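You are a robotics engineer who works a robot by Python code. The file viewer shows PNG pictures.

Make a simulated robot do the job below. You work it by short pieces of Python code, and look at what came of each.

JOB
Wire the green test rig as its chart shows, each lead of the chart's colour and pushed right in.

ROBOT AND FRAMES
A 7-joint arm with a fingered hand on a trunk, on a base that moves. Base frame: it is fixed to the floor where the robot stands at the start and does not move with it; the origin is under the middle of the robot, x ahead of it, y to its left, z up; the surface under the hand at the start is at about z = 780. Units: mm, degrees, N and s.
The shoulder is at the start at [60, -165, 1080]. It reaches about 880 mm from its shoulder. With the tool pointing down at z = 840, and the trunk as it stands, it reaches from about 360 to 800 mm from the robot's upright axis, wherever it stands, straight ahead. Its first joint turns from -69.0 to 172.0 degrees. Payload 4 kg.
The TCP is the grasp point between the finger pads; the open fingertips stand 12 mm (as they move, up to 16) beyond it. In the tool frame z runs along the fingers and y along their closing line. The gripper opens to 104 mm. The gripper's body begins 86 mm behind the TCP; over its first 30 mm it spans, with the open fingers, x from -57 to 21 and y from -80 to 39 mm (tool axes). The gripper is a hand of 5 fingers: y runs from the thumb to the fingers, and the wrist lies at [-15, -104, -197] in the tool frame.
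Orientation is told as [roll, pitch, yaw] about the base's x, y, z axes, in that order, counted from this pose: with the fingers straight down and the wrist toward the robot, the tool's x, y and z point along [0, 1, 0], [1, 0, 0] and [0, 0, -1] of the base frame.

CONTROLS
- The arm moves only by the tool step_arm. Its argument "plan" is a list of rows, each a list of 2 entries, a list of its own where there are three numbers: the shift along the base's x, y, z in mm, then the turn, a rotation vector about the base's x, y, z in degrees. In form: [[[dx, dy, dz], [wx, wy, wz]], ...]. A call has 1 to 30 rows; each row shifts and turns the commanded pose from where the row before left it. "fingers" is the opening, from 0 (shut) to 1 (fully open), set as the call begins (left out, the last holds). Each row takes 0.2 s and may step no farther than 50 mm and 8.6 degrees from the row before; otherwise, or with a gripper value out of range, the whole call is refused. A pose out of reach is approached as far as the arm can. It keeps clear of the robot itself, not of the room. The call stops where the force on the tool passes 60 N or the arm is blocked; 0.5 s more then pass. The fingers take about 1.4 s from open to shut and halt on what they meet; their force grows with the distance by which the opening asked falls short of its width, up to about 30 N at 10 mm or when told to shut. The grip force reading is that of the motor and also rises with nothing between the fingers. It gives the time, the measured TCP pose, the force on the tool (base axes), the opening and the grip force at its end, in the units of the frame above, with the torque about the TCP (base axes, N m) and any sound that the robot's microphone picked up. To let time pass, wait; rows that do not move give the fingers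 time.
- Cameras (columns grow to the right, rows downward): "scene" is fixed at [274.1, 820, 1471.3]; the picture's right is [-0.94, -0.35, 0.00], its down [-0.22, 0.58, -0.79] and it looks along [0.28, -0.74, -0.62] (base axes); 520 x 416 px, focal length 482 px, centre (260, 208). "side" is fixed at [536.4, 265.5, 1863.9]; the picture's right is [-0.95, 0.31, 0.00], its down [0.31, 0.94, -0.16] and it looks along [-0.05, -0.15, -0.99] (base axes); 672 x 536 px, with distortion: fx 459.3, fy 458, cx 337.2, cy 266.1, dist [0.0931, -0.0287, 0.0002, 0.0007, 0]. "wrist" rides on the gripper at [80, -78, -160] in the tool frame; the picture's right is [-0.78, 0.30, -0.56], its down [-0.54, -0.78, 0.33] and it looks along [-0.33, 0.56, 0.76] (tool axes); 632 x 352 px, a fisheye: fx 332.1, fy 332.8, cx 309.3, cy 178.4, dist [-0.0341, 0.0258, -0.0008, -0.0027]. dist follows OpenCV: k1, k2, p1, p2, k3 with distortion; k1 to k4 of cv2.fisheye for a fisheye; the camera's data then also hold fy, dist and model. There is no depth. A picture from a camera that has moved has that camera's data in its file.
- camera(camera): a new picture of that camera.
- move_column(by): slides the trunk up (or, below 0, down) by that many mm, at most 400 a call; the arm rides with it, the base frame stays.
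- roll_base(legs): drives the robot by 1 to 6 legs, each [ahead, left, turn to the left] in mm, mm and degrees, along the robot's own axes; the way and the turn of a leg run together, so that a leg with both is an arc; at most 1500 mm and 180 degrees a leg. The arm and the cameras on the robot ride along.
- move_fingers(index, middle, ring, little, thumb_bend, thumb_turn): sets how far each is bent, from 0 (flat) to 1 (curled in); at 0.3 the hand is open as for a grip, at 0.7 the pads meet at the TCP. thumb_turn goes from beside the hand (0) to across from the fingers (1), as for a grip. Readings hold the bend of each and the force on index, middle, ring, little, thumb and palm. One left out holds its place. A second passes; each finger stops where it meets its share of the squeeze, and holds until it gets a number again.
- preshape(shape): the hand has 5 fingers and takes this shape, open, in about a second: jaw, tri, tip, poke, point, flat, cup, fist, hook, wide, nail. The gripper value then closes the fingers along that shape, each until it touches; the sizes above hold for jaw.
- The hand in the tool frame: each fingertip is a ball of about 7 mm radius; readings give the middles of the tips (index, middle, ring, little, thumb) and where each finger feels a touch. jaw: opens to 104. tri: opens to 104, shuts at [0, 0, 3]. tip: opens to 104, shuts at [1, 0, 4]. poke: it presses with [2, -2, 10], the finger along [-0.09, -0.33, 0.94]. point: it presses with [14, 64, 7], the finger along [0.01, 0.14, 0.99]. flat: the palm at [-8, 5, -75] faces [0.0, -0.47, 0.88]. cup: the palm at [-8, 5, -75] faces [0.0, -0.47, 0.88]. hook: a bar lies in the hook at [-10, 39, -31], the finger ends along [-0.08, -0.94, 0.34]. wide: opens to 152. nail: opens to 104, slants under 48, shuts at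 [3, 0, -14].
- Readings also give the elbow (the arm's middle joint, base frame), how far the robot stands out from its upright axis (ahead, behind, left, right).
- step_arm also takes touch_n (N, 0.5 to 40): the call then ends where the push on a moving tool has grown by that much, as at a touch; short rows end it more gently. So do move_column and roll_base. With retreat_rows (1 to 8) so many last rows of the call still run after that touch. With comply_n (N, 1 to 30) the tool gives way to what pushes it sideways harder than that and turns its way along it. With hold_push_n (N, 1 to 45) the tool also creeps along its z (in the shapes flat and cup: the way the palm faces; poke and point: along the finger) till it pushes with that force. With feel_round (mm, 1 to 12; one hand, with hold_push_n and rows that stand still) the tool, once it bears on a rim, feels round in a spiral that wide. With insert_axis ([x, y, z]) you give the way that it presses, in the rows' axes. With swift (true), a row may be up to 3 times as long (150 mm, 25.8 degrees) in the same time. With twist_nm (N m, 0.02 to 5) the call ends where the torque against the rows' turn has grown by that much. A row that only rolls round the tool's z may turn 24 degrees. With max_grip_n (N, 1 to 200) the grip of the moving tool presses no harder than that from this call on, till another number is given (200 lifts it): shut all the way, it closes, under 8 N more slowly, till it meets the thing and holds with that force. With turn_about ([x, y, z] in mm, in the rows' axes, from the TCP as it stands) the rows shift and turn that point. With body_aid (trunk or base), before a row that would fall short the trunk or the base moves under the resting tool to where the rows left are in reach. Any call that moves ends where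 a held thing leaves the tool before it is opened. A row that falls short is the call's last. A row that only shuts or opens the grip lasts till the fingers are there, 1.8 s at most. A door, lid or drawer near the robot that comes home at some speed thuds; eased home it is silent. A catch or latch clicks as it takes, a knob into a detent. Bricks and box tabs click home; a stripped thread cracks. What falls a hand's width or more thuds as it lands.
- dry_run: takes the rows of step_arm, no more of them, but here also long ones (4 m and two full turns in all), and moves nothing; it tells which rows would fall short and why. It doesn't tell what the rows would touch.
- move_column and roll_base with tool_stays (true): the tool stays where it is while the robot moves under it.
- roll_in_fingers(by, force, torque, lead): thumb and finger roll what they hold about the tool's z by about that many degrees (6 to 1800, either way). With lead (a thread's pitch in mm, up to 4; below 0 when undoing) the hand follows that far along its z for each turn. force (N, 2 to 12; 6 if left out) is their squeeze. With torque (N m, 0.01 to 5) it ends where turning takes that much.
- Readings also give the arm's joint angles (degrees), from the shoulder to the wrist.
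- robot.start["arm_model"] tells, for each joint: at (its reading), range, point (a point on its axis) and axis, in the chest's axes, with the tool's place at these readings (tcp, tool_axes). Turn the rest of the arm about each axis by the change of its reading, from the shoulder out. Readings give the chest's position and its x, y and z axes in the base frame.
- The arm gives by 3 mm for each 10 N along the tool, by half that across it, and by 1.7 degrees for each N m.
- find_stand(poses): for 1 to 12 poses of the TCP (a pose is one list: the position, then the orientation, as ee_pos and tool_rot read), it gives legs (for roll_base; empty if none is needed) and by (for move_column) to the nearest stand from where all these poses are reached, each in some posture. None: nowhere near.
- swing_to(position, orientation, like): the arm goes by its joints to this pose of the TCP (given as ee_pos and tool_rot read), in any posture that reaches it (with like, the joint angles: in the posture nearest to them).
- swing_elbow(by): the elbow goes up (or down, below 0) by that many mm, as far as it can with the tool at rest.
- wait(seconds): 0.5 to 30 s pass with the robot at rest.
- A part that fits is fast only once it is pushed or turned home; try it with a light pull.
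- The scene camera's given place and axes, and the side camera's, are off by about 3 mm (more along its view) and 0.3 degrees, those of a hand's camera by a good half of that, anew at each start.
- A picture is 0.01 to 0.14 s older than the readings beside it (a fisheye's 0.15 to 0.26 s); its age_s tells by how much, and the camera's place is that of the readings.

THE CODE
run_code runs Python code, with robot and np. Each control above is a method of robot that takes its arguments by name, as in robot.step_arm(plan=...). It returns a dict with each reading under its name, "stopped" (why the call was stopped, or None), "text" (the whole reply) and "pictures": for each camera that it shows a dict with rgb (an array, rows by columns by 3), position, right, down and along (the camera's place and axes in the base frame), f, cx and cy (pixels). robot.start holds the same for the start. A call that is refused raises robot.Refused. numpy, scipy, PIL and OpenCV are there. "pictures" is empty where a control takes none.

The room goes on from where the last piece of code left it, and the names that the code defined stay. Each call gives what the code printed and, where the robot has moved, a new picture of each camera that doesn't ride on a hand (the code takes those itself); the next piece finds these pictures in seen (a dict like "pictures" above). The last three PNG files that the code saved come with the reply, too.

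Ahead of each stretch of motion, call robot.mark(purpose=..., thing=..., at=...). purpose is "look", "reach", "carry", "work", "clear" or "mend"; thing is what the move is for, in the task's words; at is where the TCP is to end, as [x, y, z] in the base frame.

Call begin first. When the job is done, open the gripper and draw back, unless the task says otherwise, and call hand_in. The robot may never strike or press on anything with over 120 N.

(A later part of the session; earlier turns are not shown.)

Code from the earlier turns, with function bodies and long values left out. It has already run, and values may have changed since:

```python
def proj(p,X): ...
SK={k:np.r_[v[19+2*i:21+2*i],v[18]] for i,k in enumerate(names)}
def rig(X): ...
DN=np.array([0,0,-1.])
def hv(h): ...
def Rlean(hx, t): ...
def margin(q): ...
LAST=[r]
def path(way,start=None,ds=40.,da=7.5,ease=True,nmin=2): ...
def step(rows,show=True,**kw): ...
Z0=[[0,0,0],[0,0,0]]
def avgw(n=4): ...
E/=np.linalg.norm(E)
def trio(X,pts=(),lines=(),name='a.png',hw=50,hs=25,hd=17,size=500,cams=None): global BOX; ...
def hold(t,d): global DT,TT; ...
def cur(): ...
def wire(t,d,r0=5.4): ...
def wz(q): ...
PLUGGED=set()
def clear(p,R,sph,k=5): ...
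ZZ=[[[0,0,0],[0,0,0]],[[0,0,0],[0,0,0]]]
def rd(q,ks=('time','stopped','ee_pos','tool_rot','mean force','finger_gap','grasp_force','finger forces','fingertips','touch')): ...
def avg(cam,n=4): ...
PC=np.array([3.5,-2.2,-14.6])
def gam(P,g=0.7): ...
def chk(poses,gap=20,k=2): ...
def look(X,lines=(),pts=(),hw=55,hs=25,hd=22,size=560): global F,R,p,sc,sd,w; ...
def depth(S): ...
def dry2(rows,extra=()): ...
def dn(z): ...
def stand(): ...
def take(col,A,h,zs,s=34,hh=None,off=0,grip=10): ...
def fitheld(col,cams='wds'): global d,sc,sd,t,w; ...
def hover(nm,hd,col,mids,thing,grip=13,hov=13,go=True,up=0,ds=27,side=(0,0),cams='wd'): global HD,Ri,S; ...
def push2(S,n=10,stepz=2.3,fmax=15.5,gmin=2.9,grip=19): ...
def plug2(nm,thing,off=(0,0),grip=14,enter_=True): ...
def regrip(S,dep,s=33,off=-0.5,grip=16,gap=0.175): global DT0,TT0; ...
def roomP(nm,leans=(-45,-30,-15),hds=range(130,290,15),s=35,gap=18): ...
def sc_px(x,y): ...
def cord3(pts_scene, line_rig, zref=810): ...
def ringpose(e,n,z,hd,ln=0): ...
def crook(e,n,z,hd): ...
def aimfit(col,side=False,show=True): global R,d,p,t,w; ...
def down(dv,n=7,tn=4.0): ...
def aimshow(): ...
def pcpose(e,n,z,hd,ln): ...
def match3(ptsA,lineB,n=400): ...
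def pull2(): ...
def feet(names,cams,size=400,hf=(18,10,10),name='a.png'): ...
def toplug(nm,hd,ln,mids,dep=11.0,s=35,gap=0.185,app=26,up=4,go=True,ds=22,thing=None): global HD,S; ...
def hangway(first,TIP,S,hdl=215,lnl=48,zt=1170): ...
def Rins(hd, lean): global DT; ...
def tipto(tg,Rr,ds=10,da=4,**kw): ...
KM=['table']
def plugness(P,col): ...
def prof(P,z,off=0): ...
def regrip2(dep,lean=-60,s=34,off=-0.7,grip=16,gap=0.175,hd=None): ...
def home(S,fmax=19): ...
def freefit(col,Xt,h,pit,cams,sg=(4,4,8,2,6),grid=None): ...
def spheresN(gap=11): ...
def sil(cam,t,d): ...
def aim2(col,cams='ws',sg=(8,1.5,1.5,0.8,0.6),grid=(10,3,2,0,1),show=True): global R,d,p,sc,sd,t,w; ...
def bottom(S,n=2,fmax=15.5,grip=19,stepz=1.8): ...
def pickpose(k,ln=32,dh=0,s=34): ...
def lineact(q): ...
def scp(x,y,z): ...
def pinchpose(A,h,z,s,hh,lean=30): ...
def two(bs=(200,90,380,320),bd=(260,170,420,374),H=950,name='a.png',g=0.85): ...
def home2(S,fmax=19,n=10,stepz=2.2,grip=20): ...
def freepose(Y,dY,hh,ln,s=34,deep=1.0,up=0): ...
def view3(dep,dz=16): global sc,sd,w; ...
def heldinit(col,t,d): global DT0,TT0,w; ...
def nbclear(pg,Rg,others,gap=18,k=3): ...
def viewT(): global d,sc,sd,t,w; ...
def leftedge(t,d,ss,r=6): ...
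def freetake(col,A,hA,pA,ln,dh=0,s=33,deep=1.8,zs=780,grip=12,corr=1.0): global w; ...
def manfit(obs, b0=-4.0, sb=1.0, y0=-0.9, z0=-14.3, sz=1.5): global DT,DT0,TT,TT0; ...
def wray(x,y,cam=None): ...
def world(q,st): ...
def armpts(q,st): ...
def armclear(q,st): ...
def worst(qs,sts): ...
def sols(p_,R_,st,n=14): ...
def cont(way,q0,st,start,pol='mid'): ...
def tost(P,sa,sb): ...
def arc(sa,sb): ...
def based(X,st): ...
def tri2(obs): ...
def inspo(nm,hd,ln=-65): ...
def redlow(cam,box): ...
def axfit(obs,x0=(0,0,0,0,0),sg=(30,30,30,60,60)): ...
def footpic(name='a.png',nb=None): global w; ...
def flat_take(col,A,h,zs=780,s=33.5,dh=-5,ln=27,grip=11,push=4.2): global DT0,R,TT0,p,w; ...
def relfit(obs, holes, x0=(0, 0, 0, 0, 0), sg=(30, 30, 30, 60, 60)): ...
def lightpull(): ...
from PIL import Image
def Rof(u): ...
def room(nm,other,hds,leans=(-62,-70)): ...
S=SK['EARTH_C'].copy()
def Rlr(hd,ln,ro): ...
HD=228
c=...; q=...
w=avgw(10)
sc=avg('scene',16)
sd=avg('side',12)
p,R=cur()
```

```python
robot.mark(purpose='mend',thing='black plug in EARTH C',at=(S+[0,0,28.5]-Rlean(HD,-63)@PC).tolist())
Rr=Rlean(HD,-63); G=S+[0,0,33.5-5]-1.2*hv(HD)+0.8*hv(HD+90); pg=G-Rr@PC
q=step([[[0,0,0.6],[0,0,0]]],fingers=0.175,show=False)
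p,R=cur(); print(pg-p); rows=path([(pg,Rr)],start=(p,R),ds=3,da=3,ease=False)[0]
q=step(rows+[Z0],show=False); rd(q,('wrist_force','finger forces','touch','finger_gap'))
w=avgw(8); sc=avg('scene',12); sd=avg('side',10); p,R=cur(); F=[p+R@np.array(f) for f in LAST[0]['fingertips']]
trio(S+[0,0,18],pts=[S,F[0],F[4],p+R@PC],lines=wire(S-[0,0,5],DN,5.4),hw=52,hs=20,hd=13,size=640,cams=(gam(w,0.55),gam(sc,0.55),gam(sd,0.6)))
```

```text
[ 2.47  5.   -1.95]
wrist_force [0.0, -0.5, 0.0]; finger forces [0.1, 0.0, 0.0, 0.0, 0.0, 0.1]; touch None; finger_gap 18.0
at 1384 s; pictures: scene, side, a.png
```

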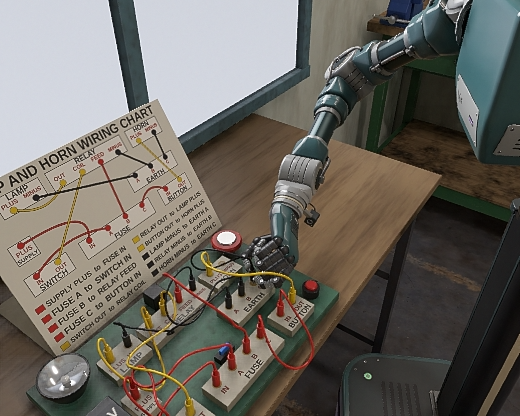

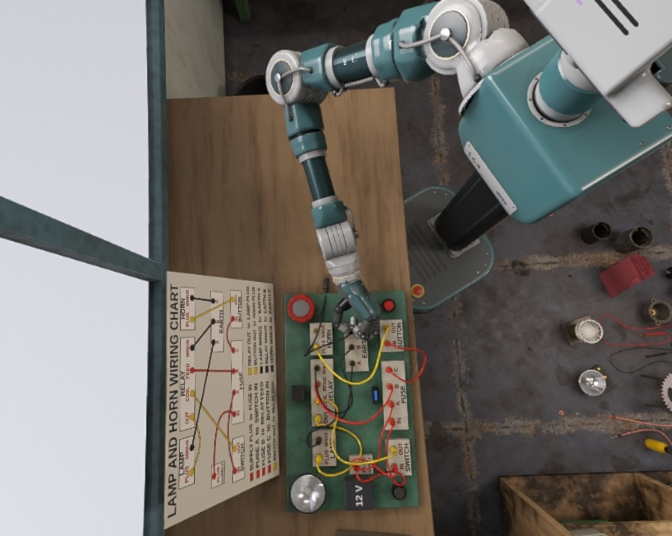

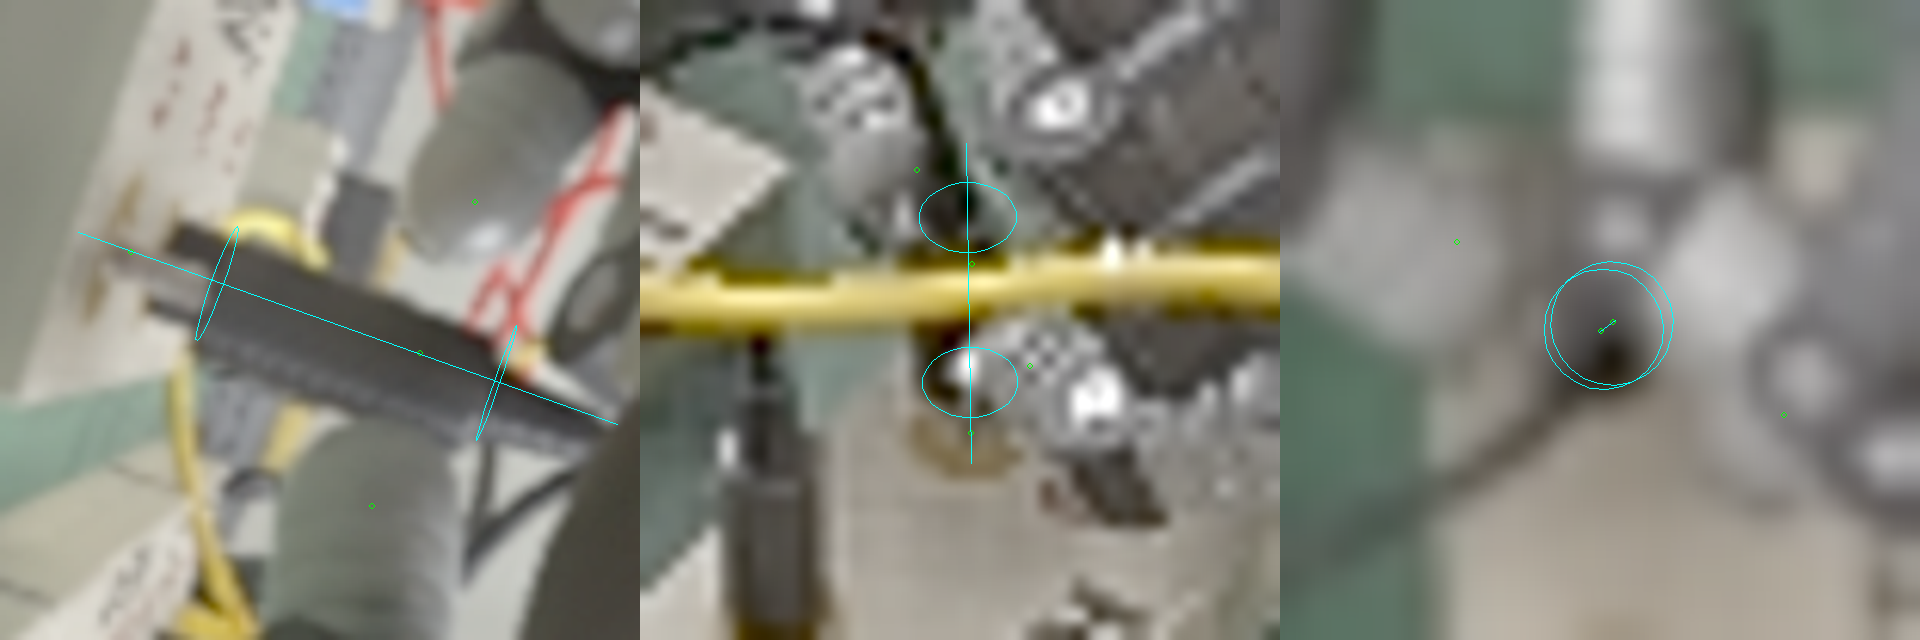

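```python
p,R=cur(); X=p+R@PC-S; print('PC near %.1f thumb %.1f up %.1f'%(X@hv(HD),X@hv(HD+90),X[2]))
c=(-1.1-X@hv(HD))*hv(HD); 
robot.mark(purpose='work',thing='black plug into EARTH C',at=(p-[0,0,9]).tolist())
q=step([[[c[0],c[1],0],[0,0,0]]]+[Z0]*3,fingers=0.0,max_grip_n=16,show=False); rd(q,('mean force','finger_gap','grasp_force','finger forces','touch'))
hold(S-[0,0,5],DN)
if q['finger_gap']>5:
    print(home2(S))
view3(depth(S))
```

```text
PC near 0.3 thumb -0.2 up 27.3
mean force [-0.17, 0.03, 0.07]; finger_gap 7.7; grasp_force 15.8; finger forces [12.1, 0.0, 0.1, 0.0, 12.4, 0.0]; touch [[4.0, 5.5, -15.2], None, None, None, [3.0, -7.1, -16.5]]
F [-0.34, 0.07, 2.19] gap 6.1 line near 5.4 index 13.6 | pinch near -2.4 index 1.7 up 28.0 | depth 5.7 []
F [-0.31, 0.15, 5.88] gap 6.1 line near -4.7 index 4.2 | pinch near -3.4 index 1.5 up 28.5 | depth 5.9 []
F [-1.09, 0.78, 8.16] gap 6.2 line near -6.3 index 4.0 | pinch near -4.1 index 2.9 up 26.4 | depth 7.5 []
F [-1.35, -0.2, 9.2] gap 6.2 line near -3.5 index 1.1 | pinch near -3.5 index 1.3 up 25.7 | depth 8.9 []
F [-1.33, -1.2, 11.29] gap 6.7 line near -2.7 index 2.8 | pinch near -3.0 index 2.5 up 24.9 | depth 9.4 []
F [-0.71, -0.31, 14.53] gap 7.7 line near -2.8 index 5.0 | pinch near -2.4 index 1.2 up 23.6 | depth 11.5 []
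F [-0.43, -0.64, 15.07] gap 7.1 line near -3.3 index 2.1 | pinch near -2.1 index 0.9 up 22.3 | depth 11.9 []
F [-0.51, -0.2, 14.35] gap 7.1 line near -5.5 index 3.3 | pinch near -3.0 index 0.2 up 20.2 | depth 14.2 []
F [-0.03, -0.45, 11.6] gap 6.8 line near -8.7 index 2.0 | pinch near -2.1 index 0.4 up 15.9 | depth 18.3 [('heard', 'snap')]
F [1.63, 0.83, 12.7] gap 6.7 line near 0.6 index 3.6 | pinch near -2.1 index 0.5 up 16.5 | depth 17.9 []
rows
at 1393 s; pictures: scene, side, a.png
```

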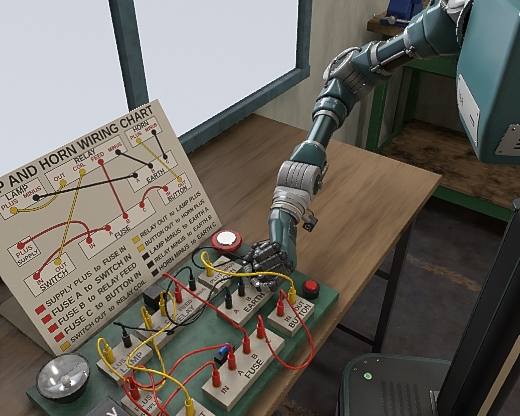

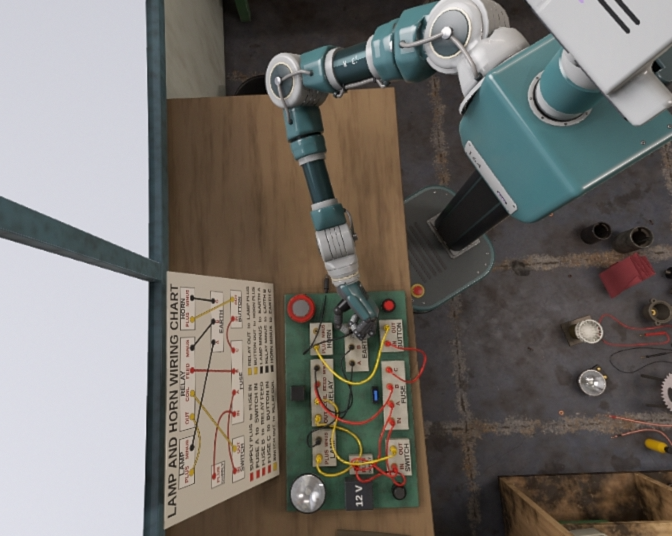

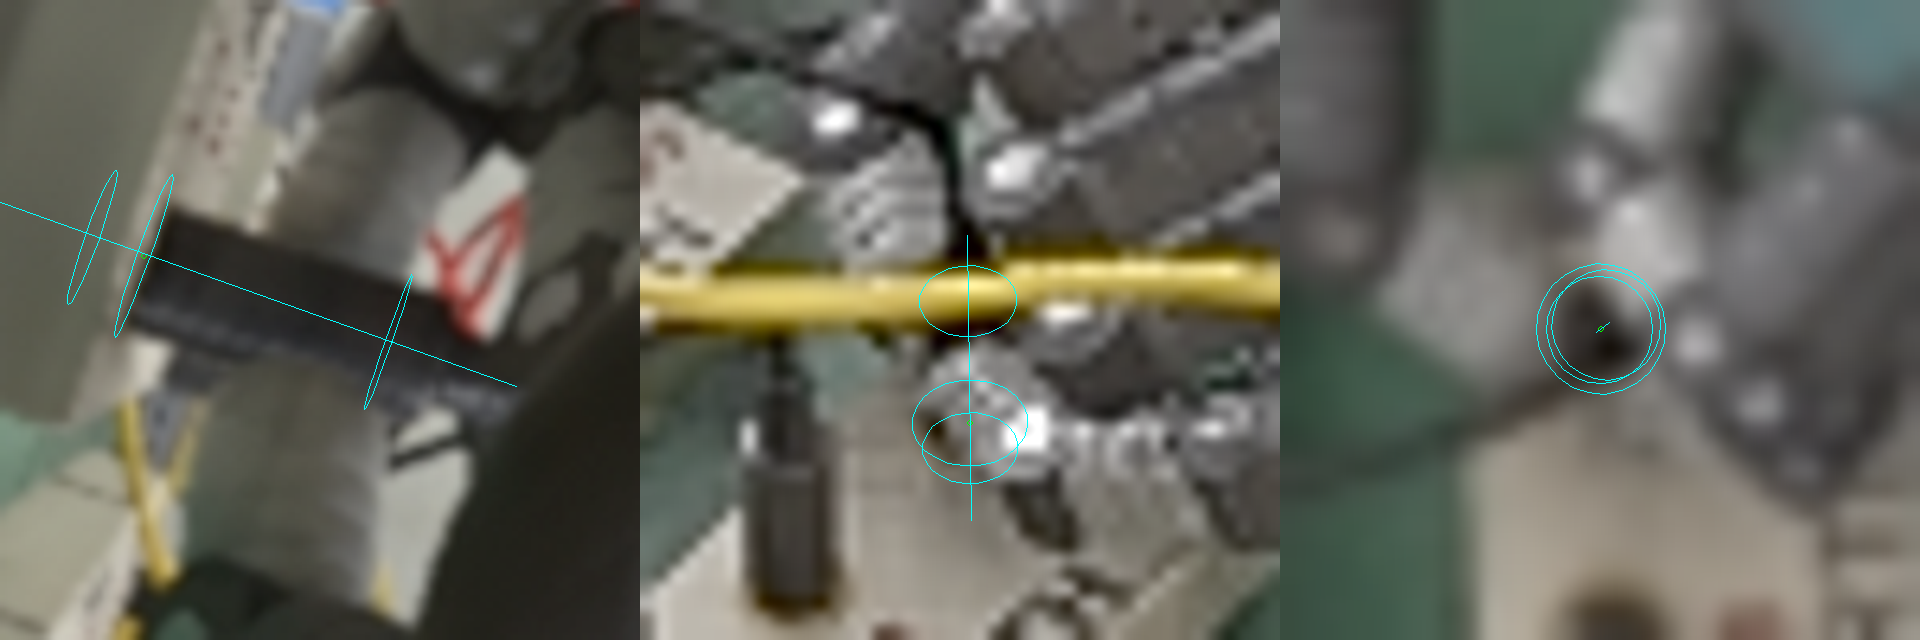

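```python
footpic('a.png',SK['EARTH_B']); print(clear(*cur(),spheresN(6),4)); rd(LAST[0],('finger forces','touch'))
```

```text
camera [ -50.01 -171.01   13.3 ]
[(8.2, 'ttip', 'EARTH'), (8.5, 'itip', 'EARTH'), (9.7, 'iDIP', 'EARTH'), (14.0, 'tIP', 'EARTH')]
finger forces [17.4, 0.0, 0.0, 0.0, 17.8, 0.1]; touch [[4.2, 5.0, -16.1], None, None, None, [2.1, -7.0, -16.8]]
at 1393 s; pictures: a.png
```

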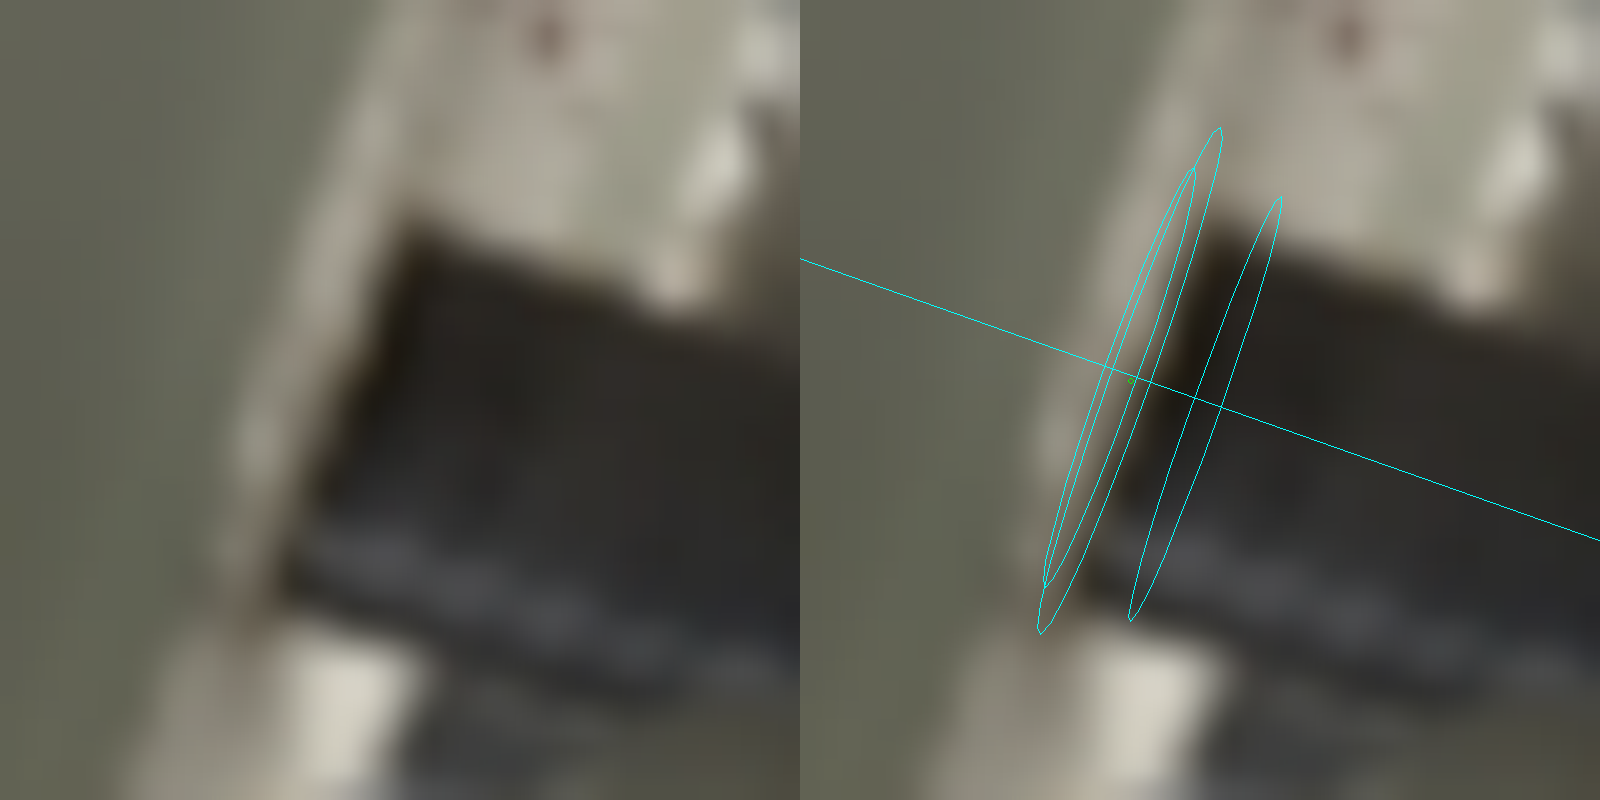

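```python
q=step([[[0.2,0.2,-1.2],[0,0,0]]]*2+ZZ,show=False,max_grip_n=22); lineact(q)
footpic('a.png',SK['EARTH_B'])
q=lightpull()
footpic('b.png',SK['EARTH_B'])
```

```text
F [1.61, -0.3, 16.18] gap 6.9 line near -4.1 index 2.9 | pinch near -1.0 index 0.3 up 14.4 | depth 19.5 []
camera [ -50.25 -171.55   11.57]
eased [1.55, 0.27, 2.37]
pull [0.95, -0.03, 0.12] []
pull [1.32, 0.45, -1.08] []
pull [1.58, -0.12, -2.86] []
camera [ -49.87 -172.17   17.46]
at 1398 s; pictures: scene, side, a.png, b.png
```

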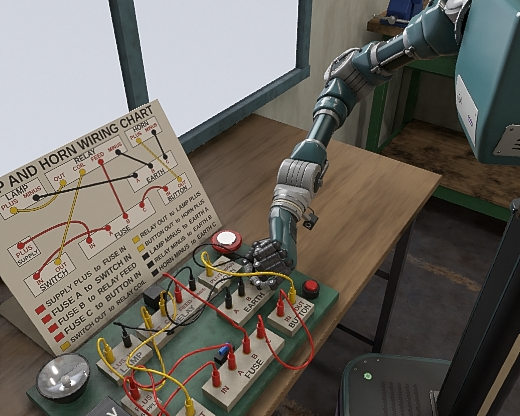

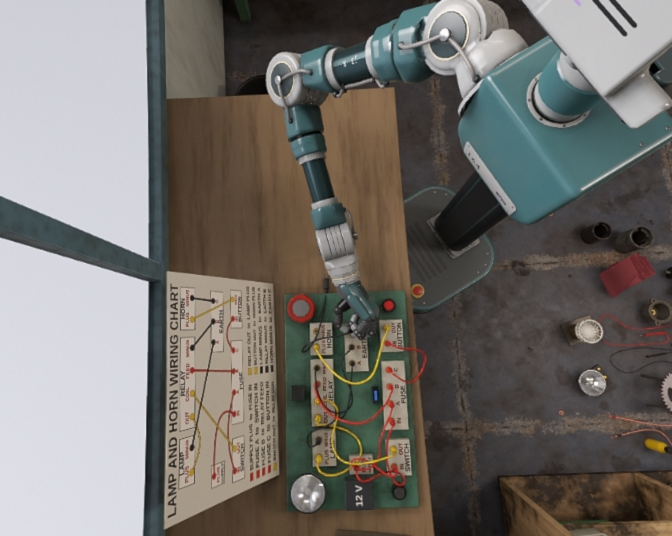

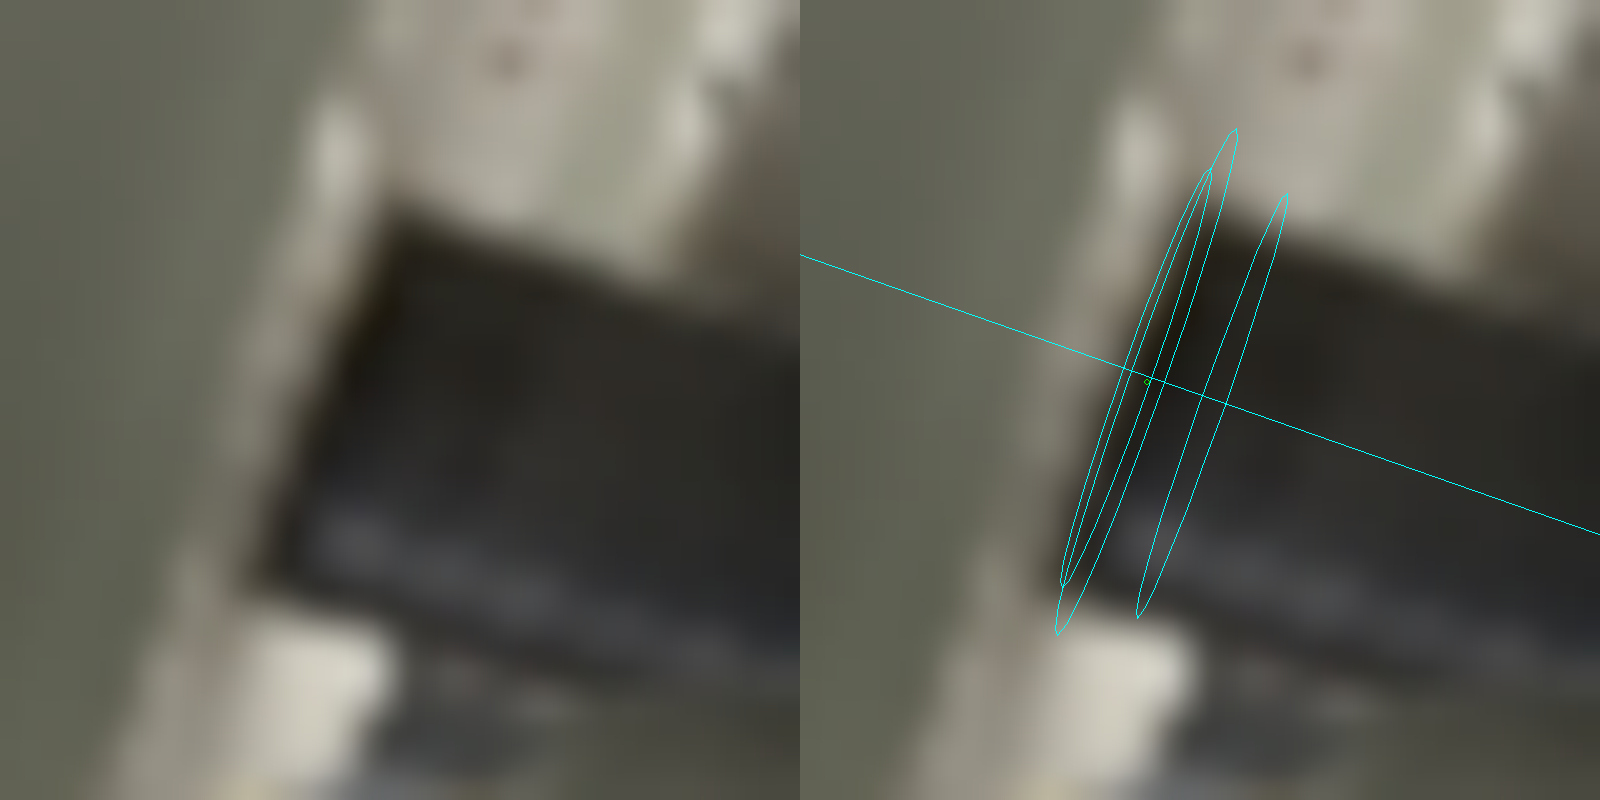

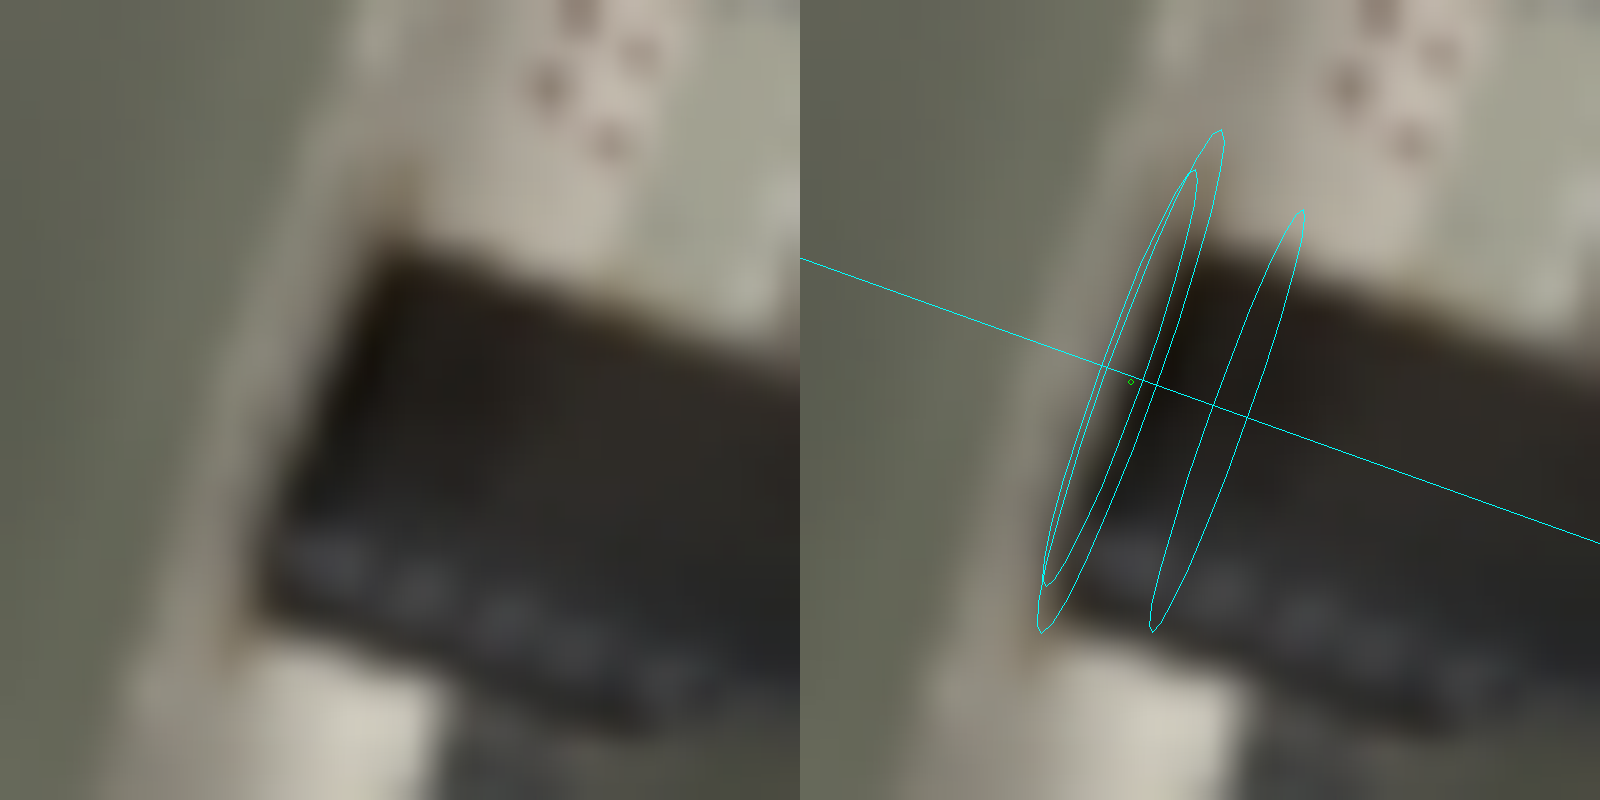

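```python
PLUGGED.add('EARTH_C')
sc=avg('scene',16); sd=avg('side',12); w=avgw(6)
two(bs=(180,215,300,315),bd=(280,262,400,382),H=900,g=0.7)
Image.fromarray(gam(w,0.7)['rgb']).resize((1264,704),Image.LANCZOS).save('b.png')
```

```text
at 1398 s; pictures: a.png, b.png
```

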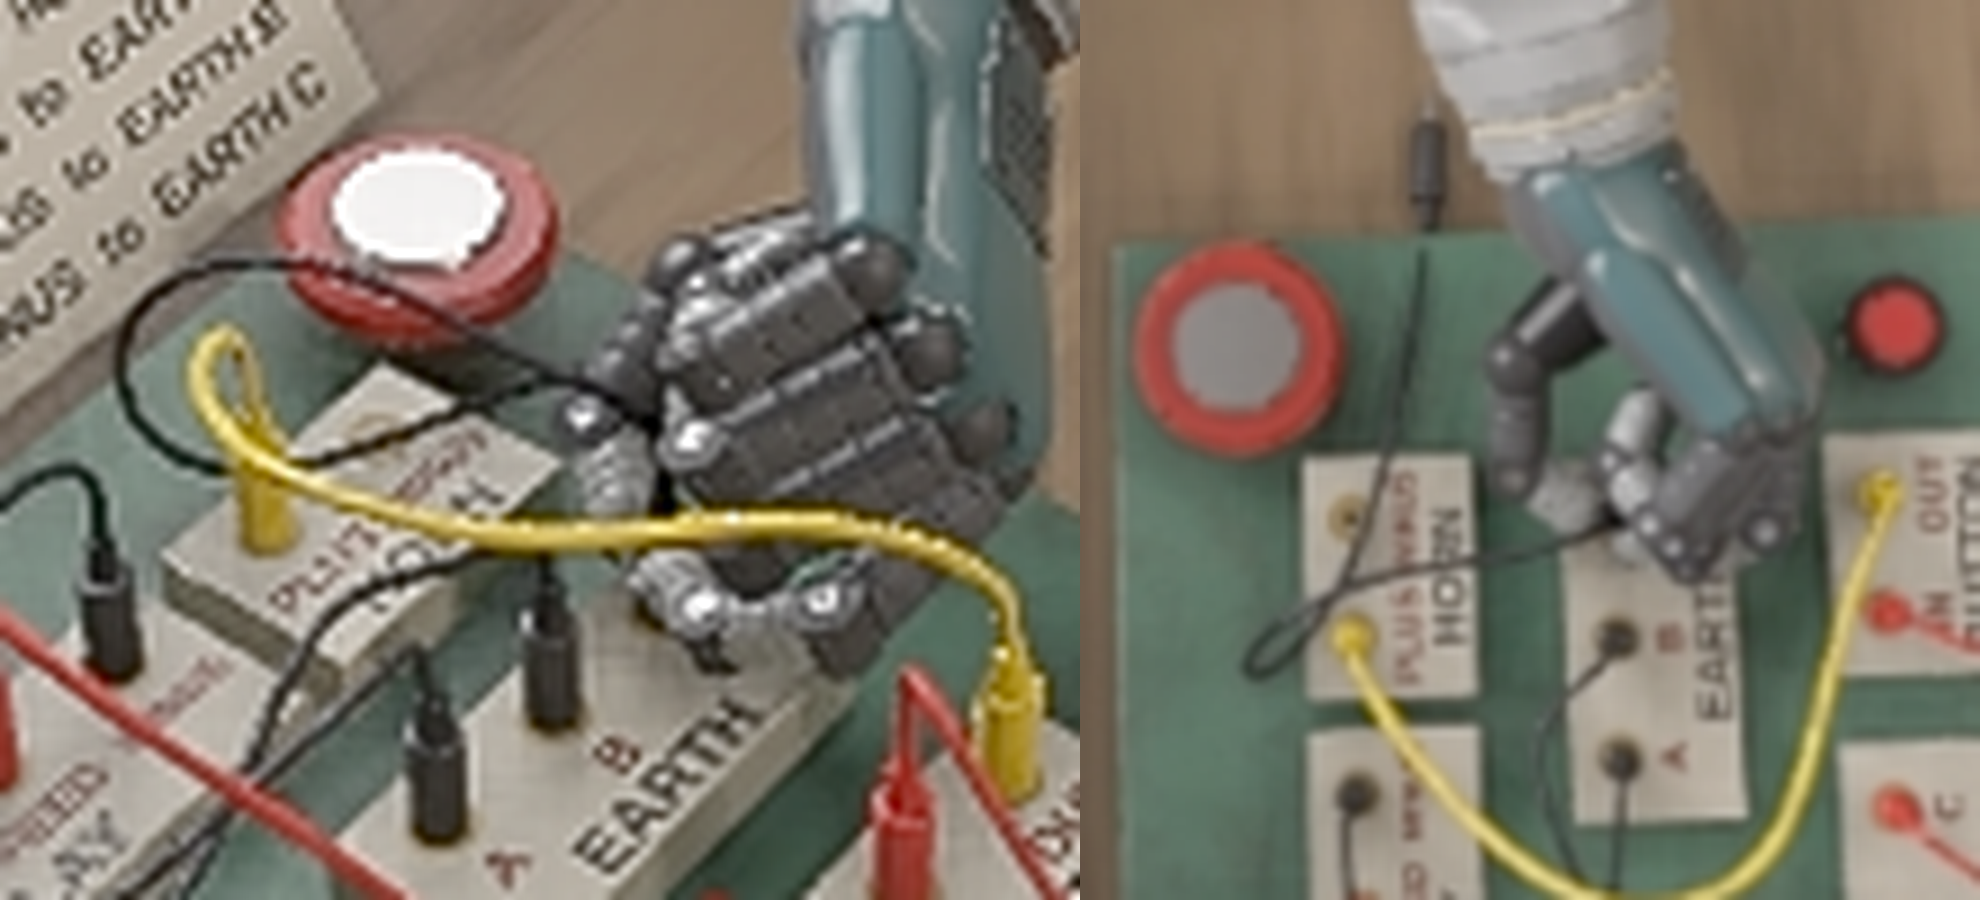

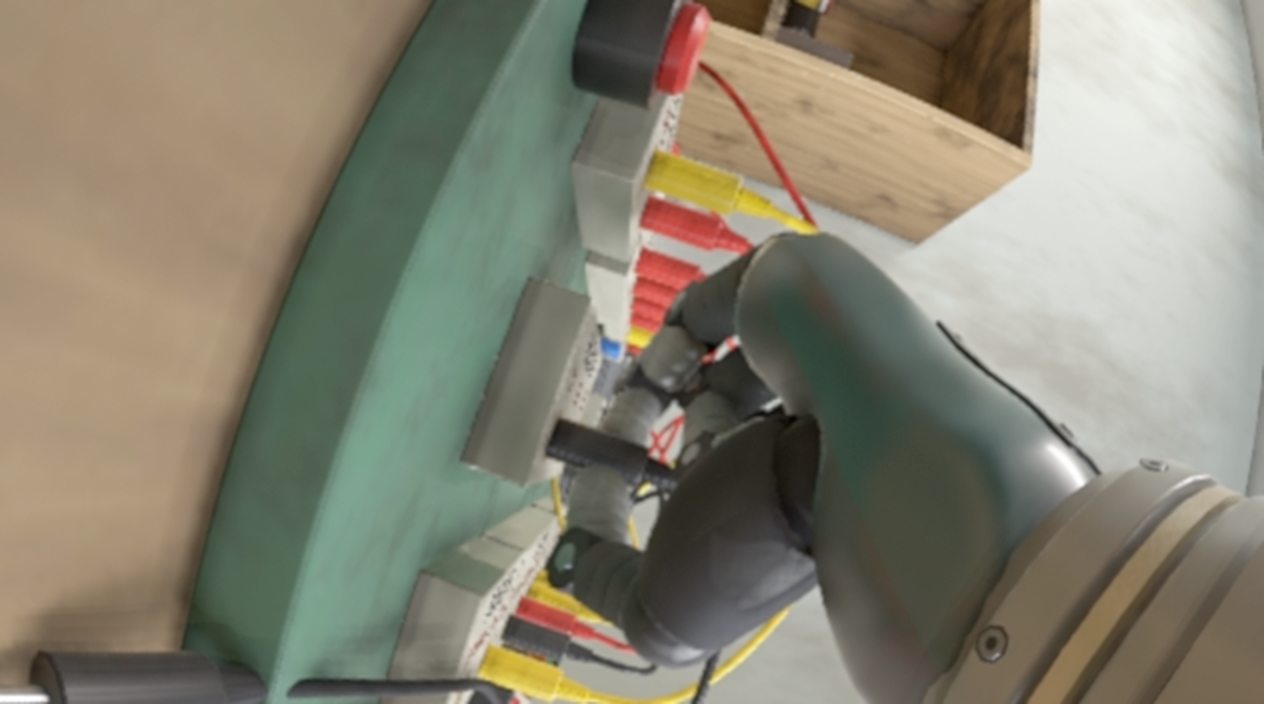

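```python
def sS(x,y): return np.array([180+x/9-0.5,215+y/9-0.5])
def sD(x,y): return np.array([280+(x-1080)/7.5-0.5,262+y/7.5-0.5])
def sW(x,y): return np.array([x/2-0.5,y/2-0.5])
rim=tri2([(sd,sD(1430,122)),(w,sW(42,697))]); tail=tri2([(sd,sD(1427,230)),(w,sW(265,690))])
print(rig(rim),rig(tail),np.linalg.norm(rim-tail))
dA=(rim-tail)/np.linalg.norm(rim-tail); hA=np.degrees(np.arctan2(dA[1],dA[0]))%360; pA=np.degrees(np.arcsin(-dA[2])); A=rim+14*dA; print(rig(A),hA,pA)
for a_,b_ in [((125,370),(1252,668)),((330,265),(1345,595)),((300,460),(1345,595)),((520,370),(1385,490)),((480,405),(1480,558)),((560,380),(1570,542))]:
    X=tri2([(sc,sS(*a_)),(sd,sD(*b_))]); print(a_,rig(X).round(0),(proj(sc,X)[0]-sS(*a_)).round(1),(proj(sd,X)[0]-sD(*b_)).round(1))
```

```text
[-124.    -26.47  786.13] [-88.56 -24.51 799.77] 38.01849713007635
[-137.04  -27.19  781.11] 250.53636854901202 21.02678054566804
(125, 370) [ 42.  28. 856.] [ 0.3 -0. ] [-0.2  0.2]
(330, 265) [ 20.  -3. 885.] [-2.2  0.1] [ 1.3 -1.3]
(300, 460) [ 22.   2. 830.] [-0.1  0. ] [ 0.1 -0.1]
(520, 370) [-13. -17. 839.] [-4.5  0.2] [ 2.9 -2.6]
(480, 405) [ 13. -39. 862.] [-0.4  0. ] [ 0.3 -0.3]
(560, 380) [ 11. -62. 882.] [ 1.2 -0.1] [-0.7  0.7]
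at 1398 s; pictures: none, as the robot has not moved
```

```python
KM[0]='table'
A,dA,hA,pA=freefit('K',A,hA,pA,[sd,w],sg=(3,3,5,0.7,5)); print(rig(A),hA,pA)
ln=27-pA; gp=freepose(A,dA,hA-3,ln,s=32.5,deep=1.3); print(clear(*gp,spheresN(18),4))
near=hv(HD); p,R=cur(); p=p-[0,0,0.8]
w1=(p+9*near+[0,0,8],R); w2=(p+18*near+[0,0,25],R)
way=[w1,w2,(p+45*near+[0,0,60],Rlean(232,-48)),(gp[0]+[0,0,75]+10*E,Rlean(243,-10)),(gp[0]+[0,0,22],gp[1])]
rows,poses=path(way,start=(p,R),ds=25,da=6.5); print(len(rows)); chk(path(way,start=(p,R),ds=6,da=2)[1][4:],gap=18,k=3)
for pol in ('mid','near'):
    qs,em=cont(way,LAST[0]['joint angles'],stand(),(p,R),pol=pol); print(pol,round(em,1),qs[-1].round(0),round(min(margin(x) for x in qs)))
print(dry2(rows,dn(22)))
```

```text
edges [27, 12] rms 0.43 x [-1.77 -0.68  3.11  0.28  1.21] sd [0.41 0.32 1.56 0.42 1.87] bias [0.52 0.14]
[-135.14  -25.05  780.86] 253.64431220410748 22.232557280414817
[(-0.8, 'mPIP', 'board'), (3.3, 'mDIP', 'board'), (3.6, 'rPIP', 'board'), (3.8, 'itip', 'table')]
13
least clearance [((5.2, 'itip', 'EARTH_C'), 0), ((6.6, 'itip', 'EARTH_C'), 1), ((9.3, 'itip', 'EARTH_C'), 2), ((11.6, 'tP1', 'horn'), 39)]
mid 0.0 [ 60.  25. -87.  80. -78.  83.  85.] 25
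near 0.0 [  69.   24. -101.   80.  -67.   74.   82.] 25
True
at 1398 s; pictures: scene, side
```

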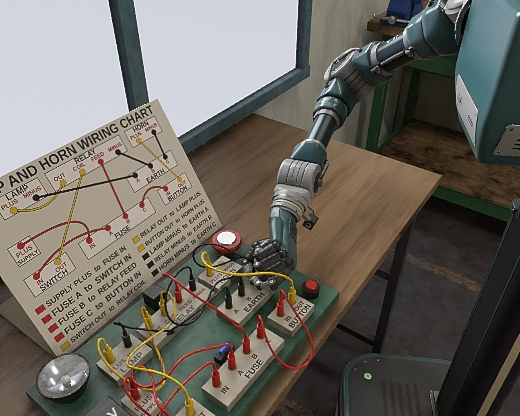

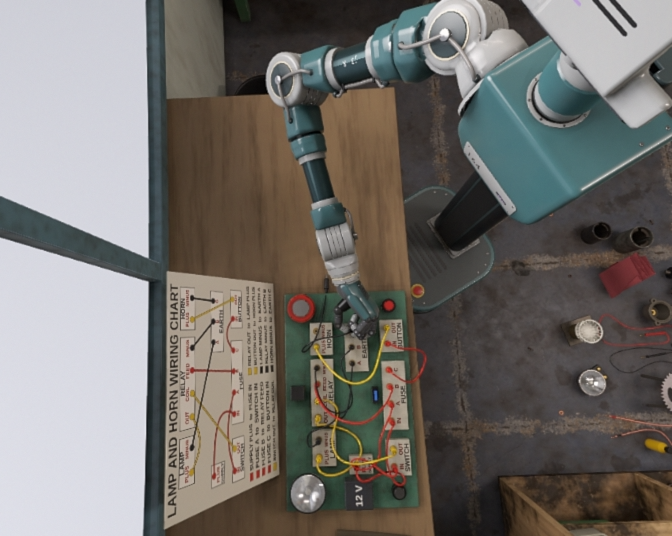

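```python
for l_ in (-2,0,2): print(l_,clear(*freepose(A,dA,hA-3,l_,s=32,deep=1.3),spheresN(18),3))
ln=0; gp=freepose(A,dA,hA-3,ln,s=32,deep=1.3)
way=[w1,w2,(p+45*near+[0,0,60],Rlean(232,-48)),(gp[0]+[0,0,72]+10*E,Rlean(244,-12)),(gp[0]+[0,0,22],gp[1])]
robot.mark(purpose='clear',thing='black plug in EARTH C',at=w2[0].tolist())
q=step([[[0,0,-0.8],[0,0,0]],Z0],fingers=0.175,show=False); rd(q,('wrist_force','finger_gap','finger forces'))
q=step(path(way[:2],ds=10,da=5,ease=False)[0],show=False); rd(q,('stopped','wrist_force','finger forces'))
robot.mark(purpose='reach',thing='black lead, second plug',at=gp[0].tolist())
q=step(path(way[2:],ds=25,da=6.5)[0]+[Z0],show=False); rd(q,('stopped','wrist_force','finger forces','joint angles'))
w=avgw(8); sc=avg('scene',6); sd=avg('side',6)
A,dA,hA,pA=freefit('K',A,hA,pA,[w,sd],sg=(3,3,5,0.7,5),grid=(4,3,5,0,4)); print(rig(A),hA,pA)
look(A-24*dA,lines=wire(A,dA,6),hw=70,hs=34,hd=34,size=600)
```

```text
-2 [(1.2, 'mPIP', 'board'), (3.7, 'itip', 'table'), (4.2, 'ttip', 'table')]
0 [(0.5, 'mPIP', 'board'), (3.7, 'itip', 'table'), (4.2, 'ttip', 'table')]
2 [(-0.1, 'mPIP', 'board'), (3.6, 'itip', 'table'), (4.1, 'mDIP', 'board')]
wrist_force [-1.3, 0.1, 1.1]; finger_gap 18.8; finger forces [0.1, 1.6, 0.1, 0.1, 0.0, 0.1]
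stopped None; wrist_force [-0.5, -0.3, 0.5]; finger forces [0.0, 0.1, 0.1, 0.0, 0.0, 0.0]
stopped None; wrist_force [-0.5, -0.4, -1.3]; finger forces [0.1, 0.0, 0.0, 0.0, 0.1, 0.0]; joint angles [66.9, 28.3, -95.9, 85.4, -71.3, 73.1, 82.6]
edges [12, 0] rms 0.37 x [ 0.51  0.33 -3.02 -0.05 -0.91] sd [0.43 0.31 1.98 0.69 4.09] bias [0.78 0.  ]
[-135.78  -26.7   781.21] 250.6284751113763 21.324806503354722
at 1404 s; pictures: scene, side, a.png
```

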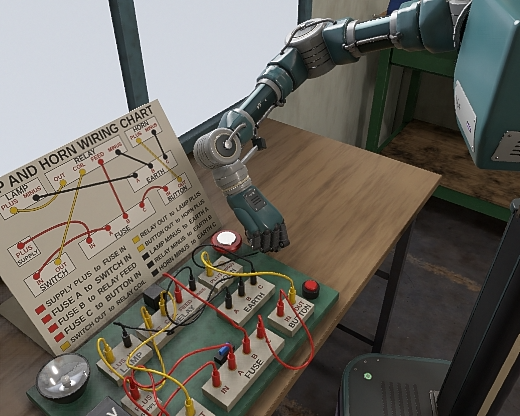

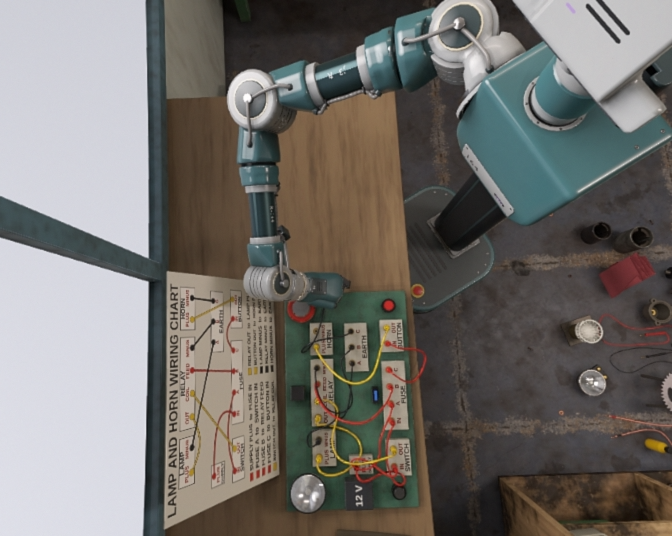

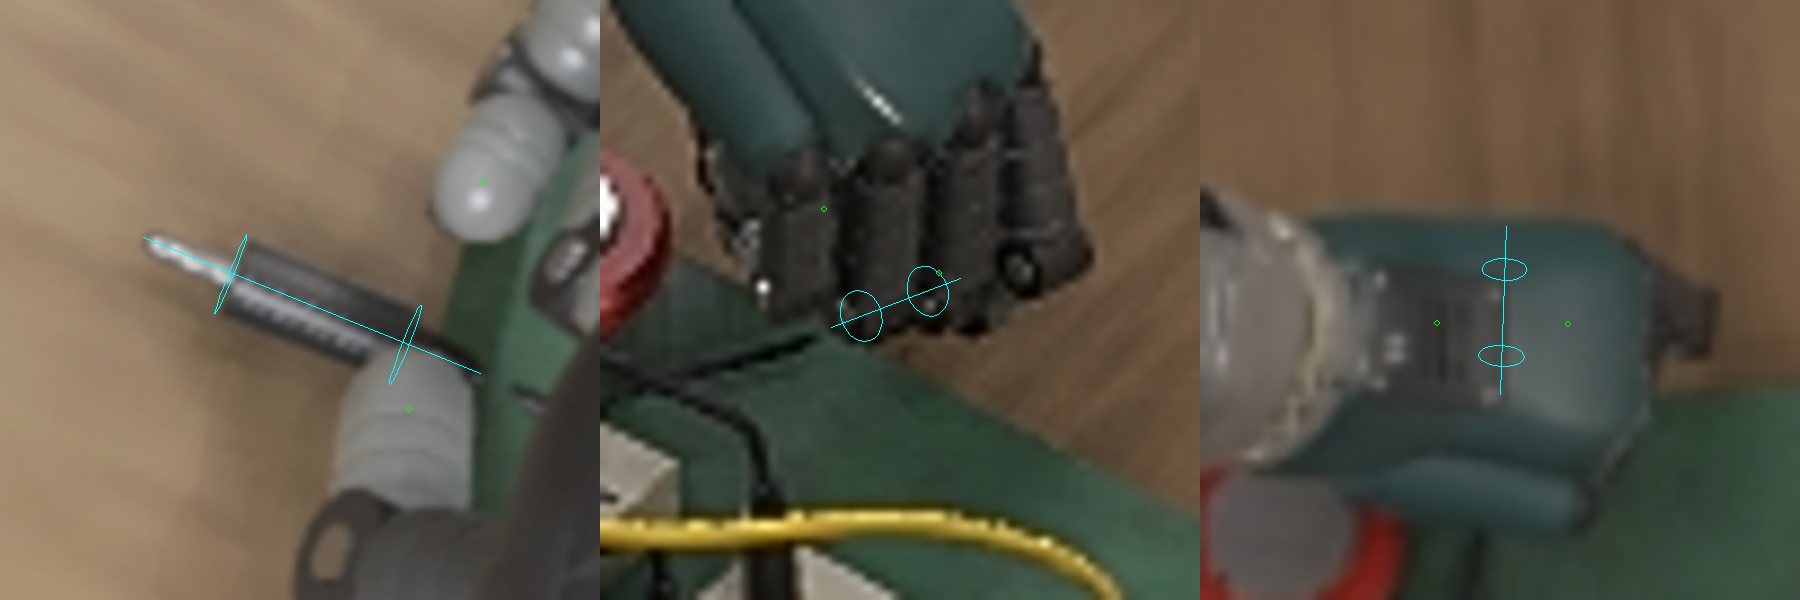

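```python
robot.mark(purpose='reach',thing='black lead, second plug',at=freepose(A,dA,hA-3,-1,s=32,deep=1.3)[0].tolist())
res=freetake('K',A,hA,pA,-1,dh=-3,s=32,deep=1.5,corr=0.5)
```

```text
[(0.3, 'mPIP', 'board'), (3.5, 'itip', 'table'), (4.0, 'ttip', 'table'), (4.7, 'mDIP', 'board')]
stopped stopped in row 6: the force on the tool changed by as much as was asked; the commanded pose now lies on the row's line, as far along as the tool got; wrist_force [1.1, -0.3, 1.7]; finger forces [0.0, 1.5, 0.0, 0.1, 0.1, 0.0]; touch [None, [-11.5, 30.9, -21.9], None, None, None]
[14.4, 14.5]
edges [15] rms 0.56 x [-0.38 -0.94 -1.03 -0.09  4.09] sd [0.44 0.35 1.95 0.69 4.02] bias [0.53]
[-134.26  -26.61  779.5 ] 249.6028370149467 25.415083067731494 plug point - PC in tool [ 0.86 -2.09  0.27]
mean force [-0.18, 0.37, 1.55]; finger_gap 5.9; grasp_force 12.1; finger forces [10.1, 0.6, 0.0, 0.0, 9.9, 0.1]; fingertips [[5.2, 8.9, -13.0], [-8.2, -3.0, -56.1], [-24.9, -6.3, -64.4], [-36.3, -6.4, -69.0], [2.9, -12.1, -15.8]]; touch [[3.9, 4.8, -14.0], [-10.9, 26.0, -21.2], None, None, [2.9, -6.6, -13.8]]
edges [17] rms 0.36 x [ 0.18  0.12  0.32  0.73 -0.48] sd [4.53 2.1  0.31 0.79 0.37] bias [0.75]
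held: TT [33.42 -3.14 -0.15] a 24.5 b -2.2
s 33.2
at 1407 s; pictures: scene, side, a.png
```

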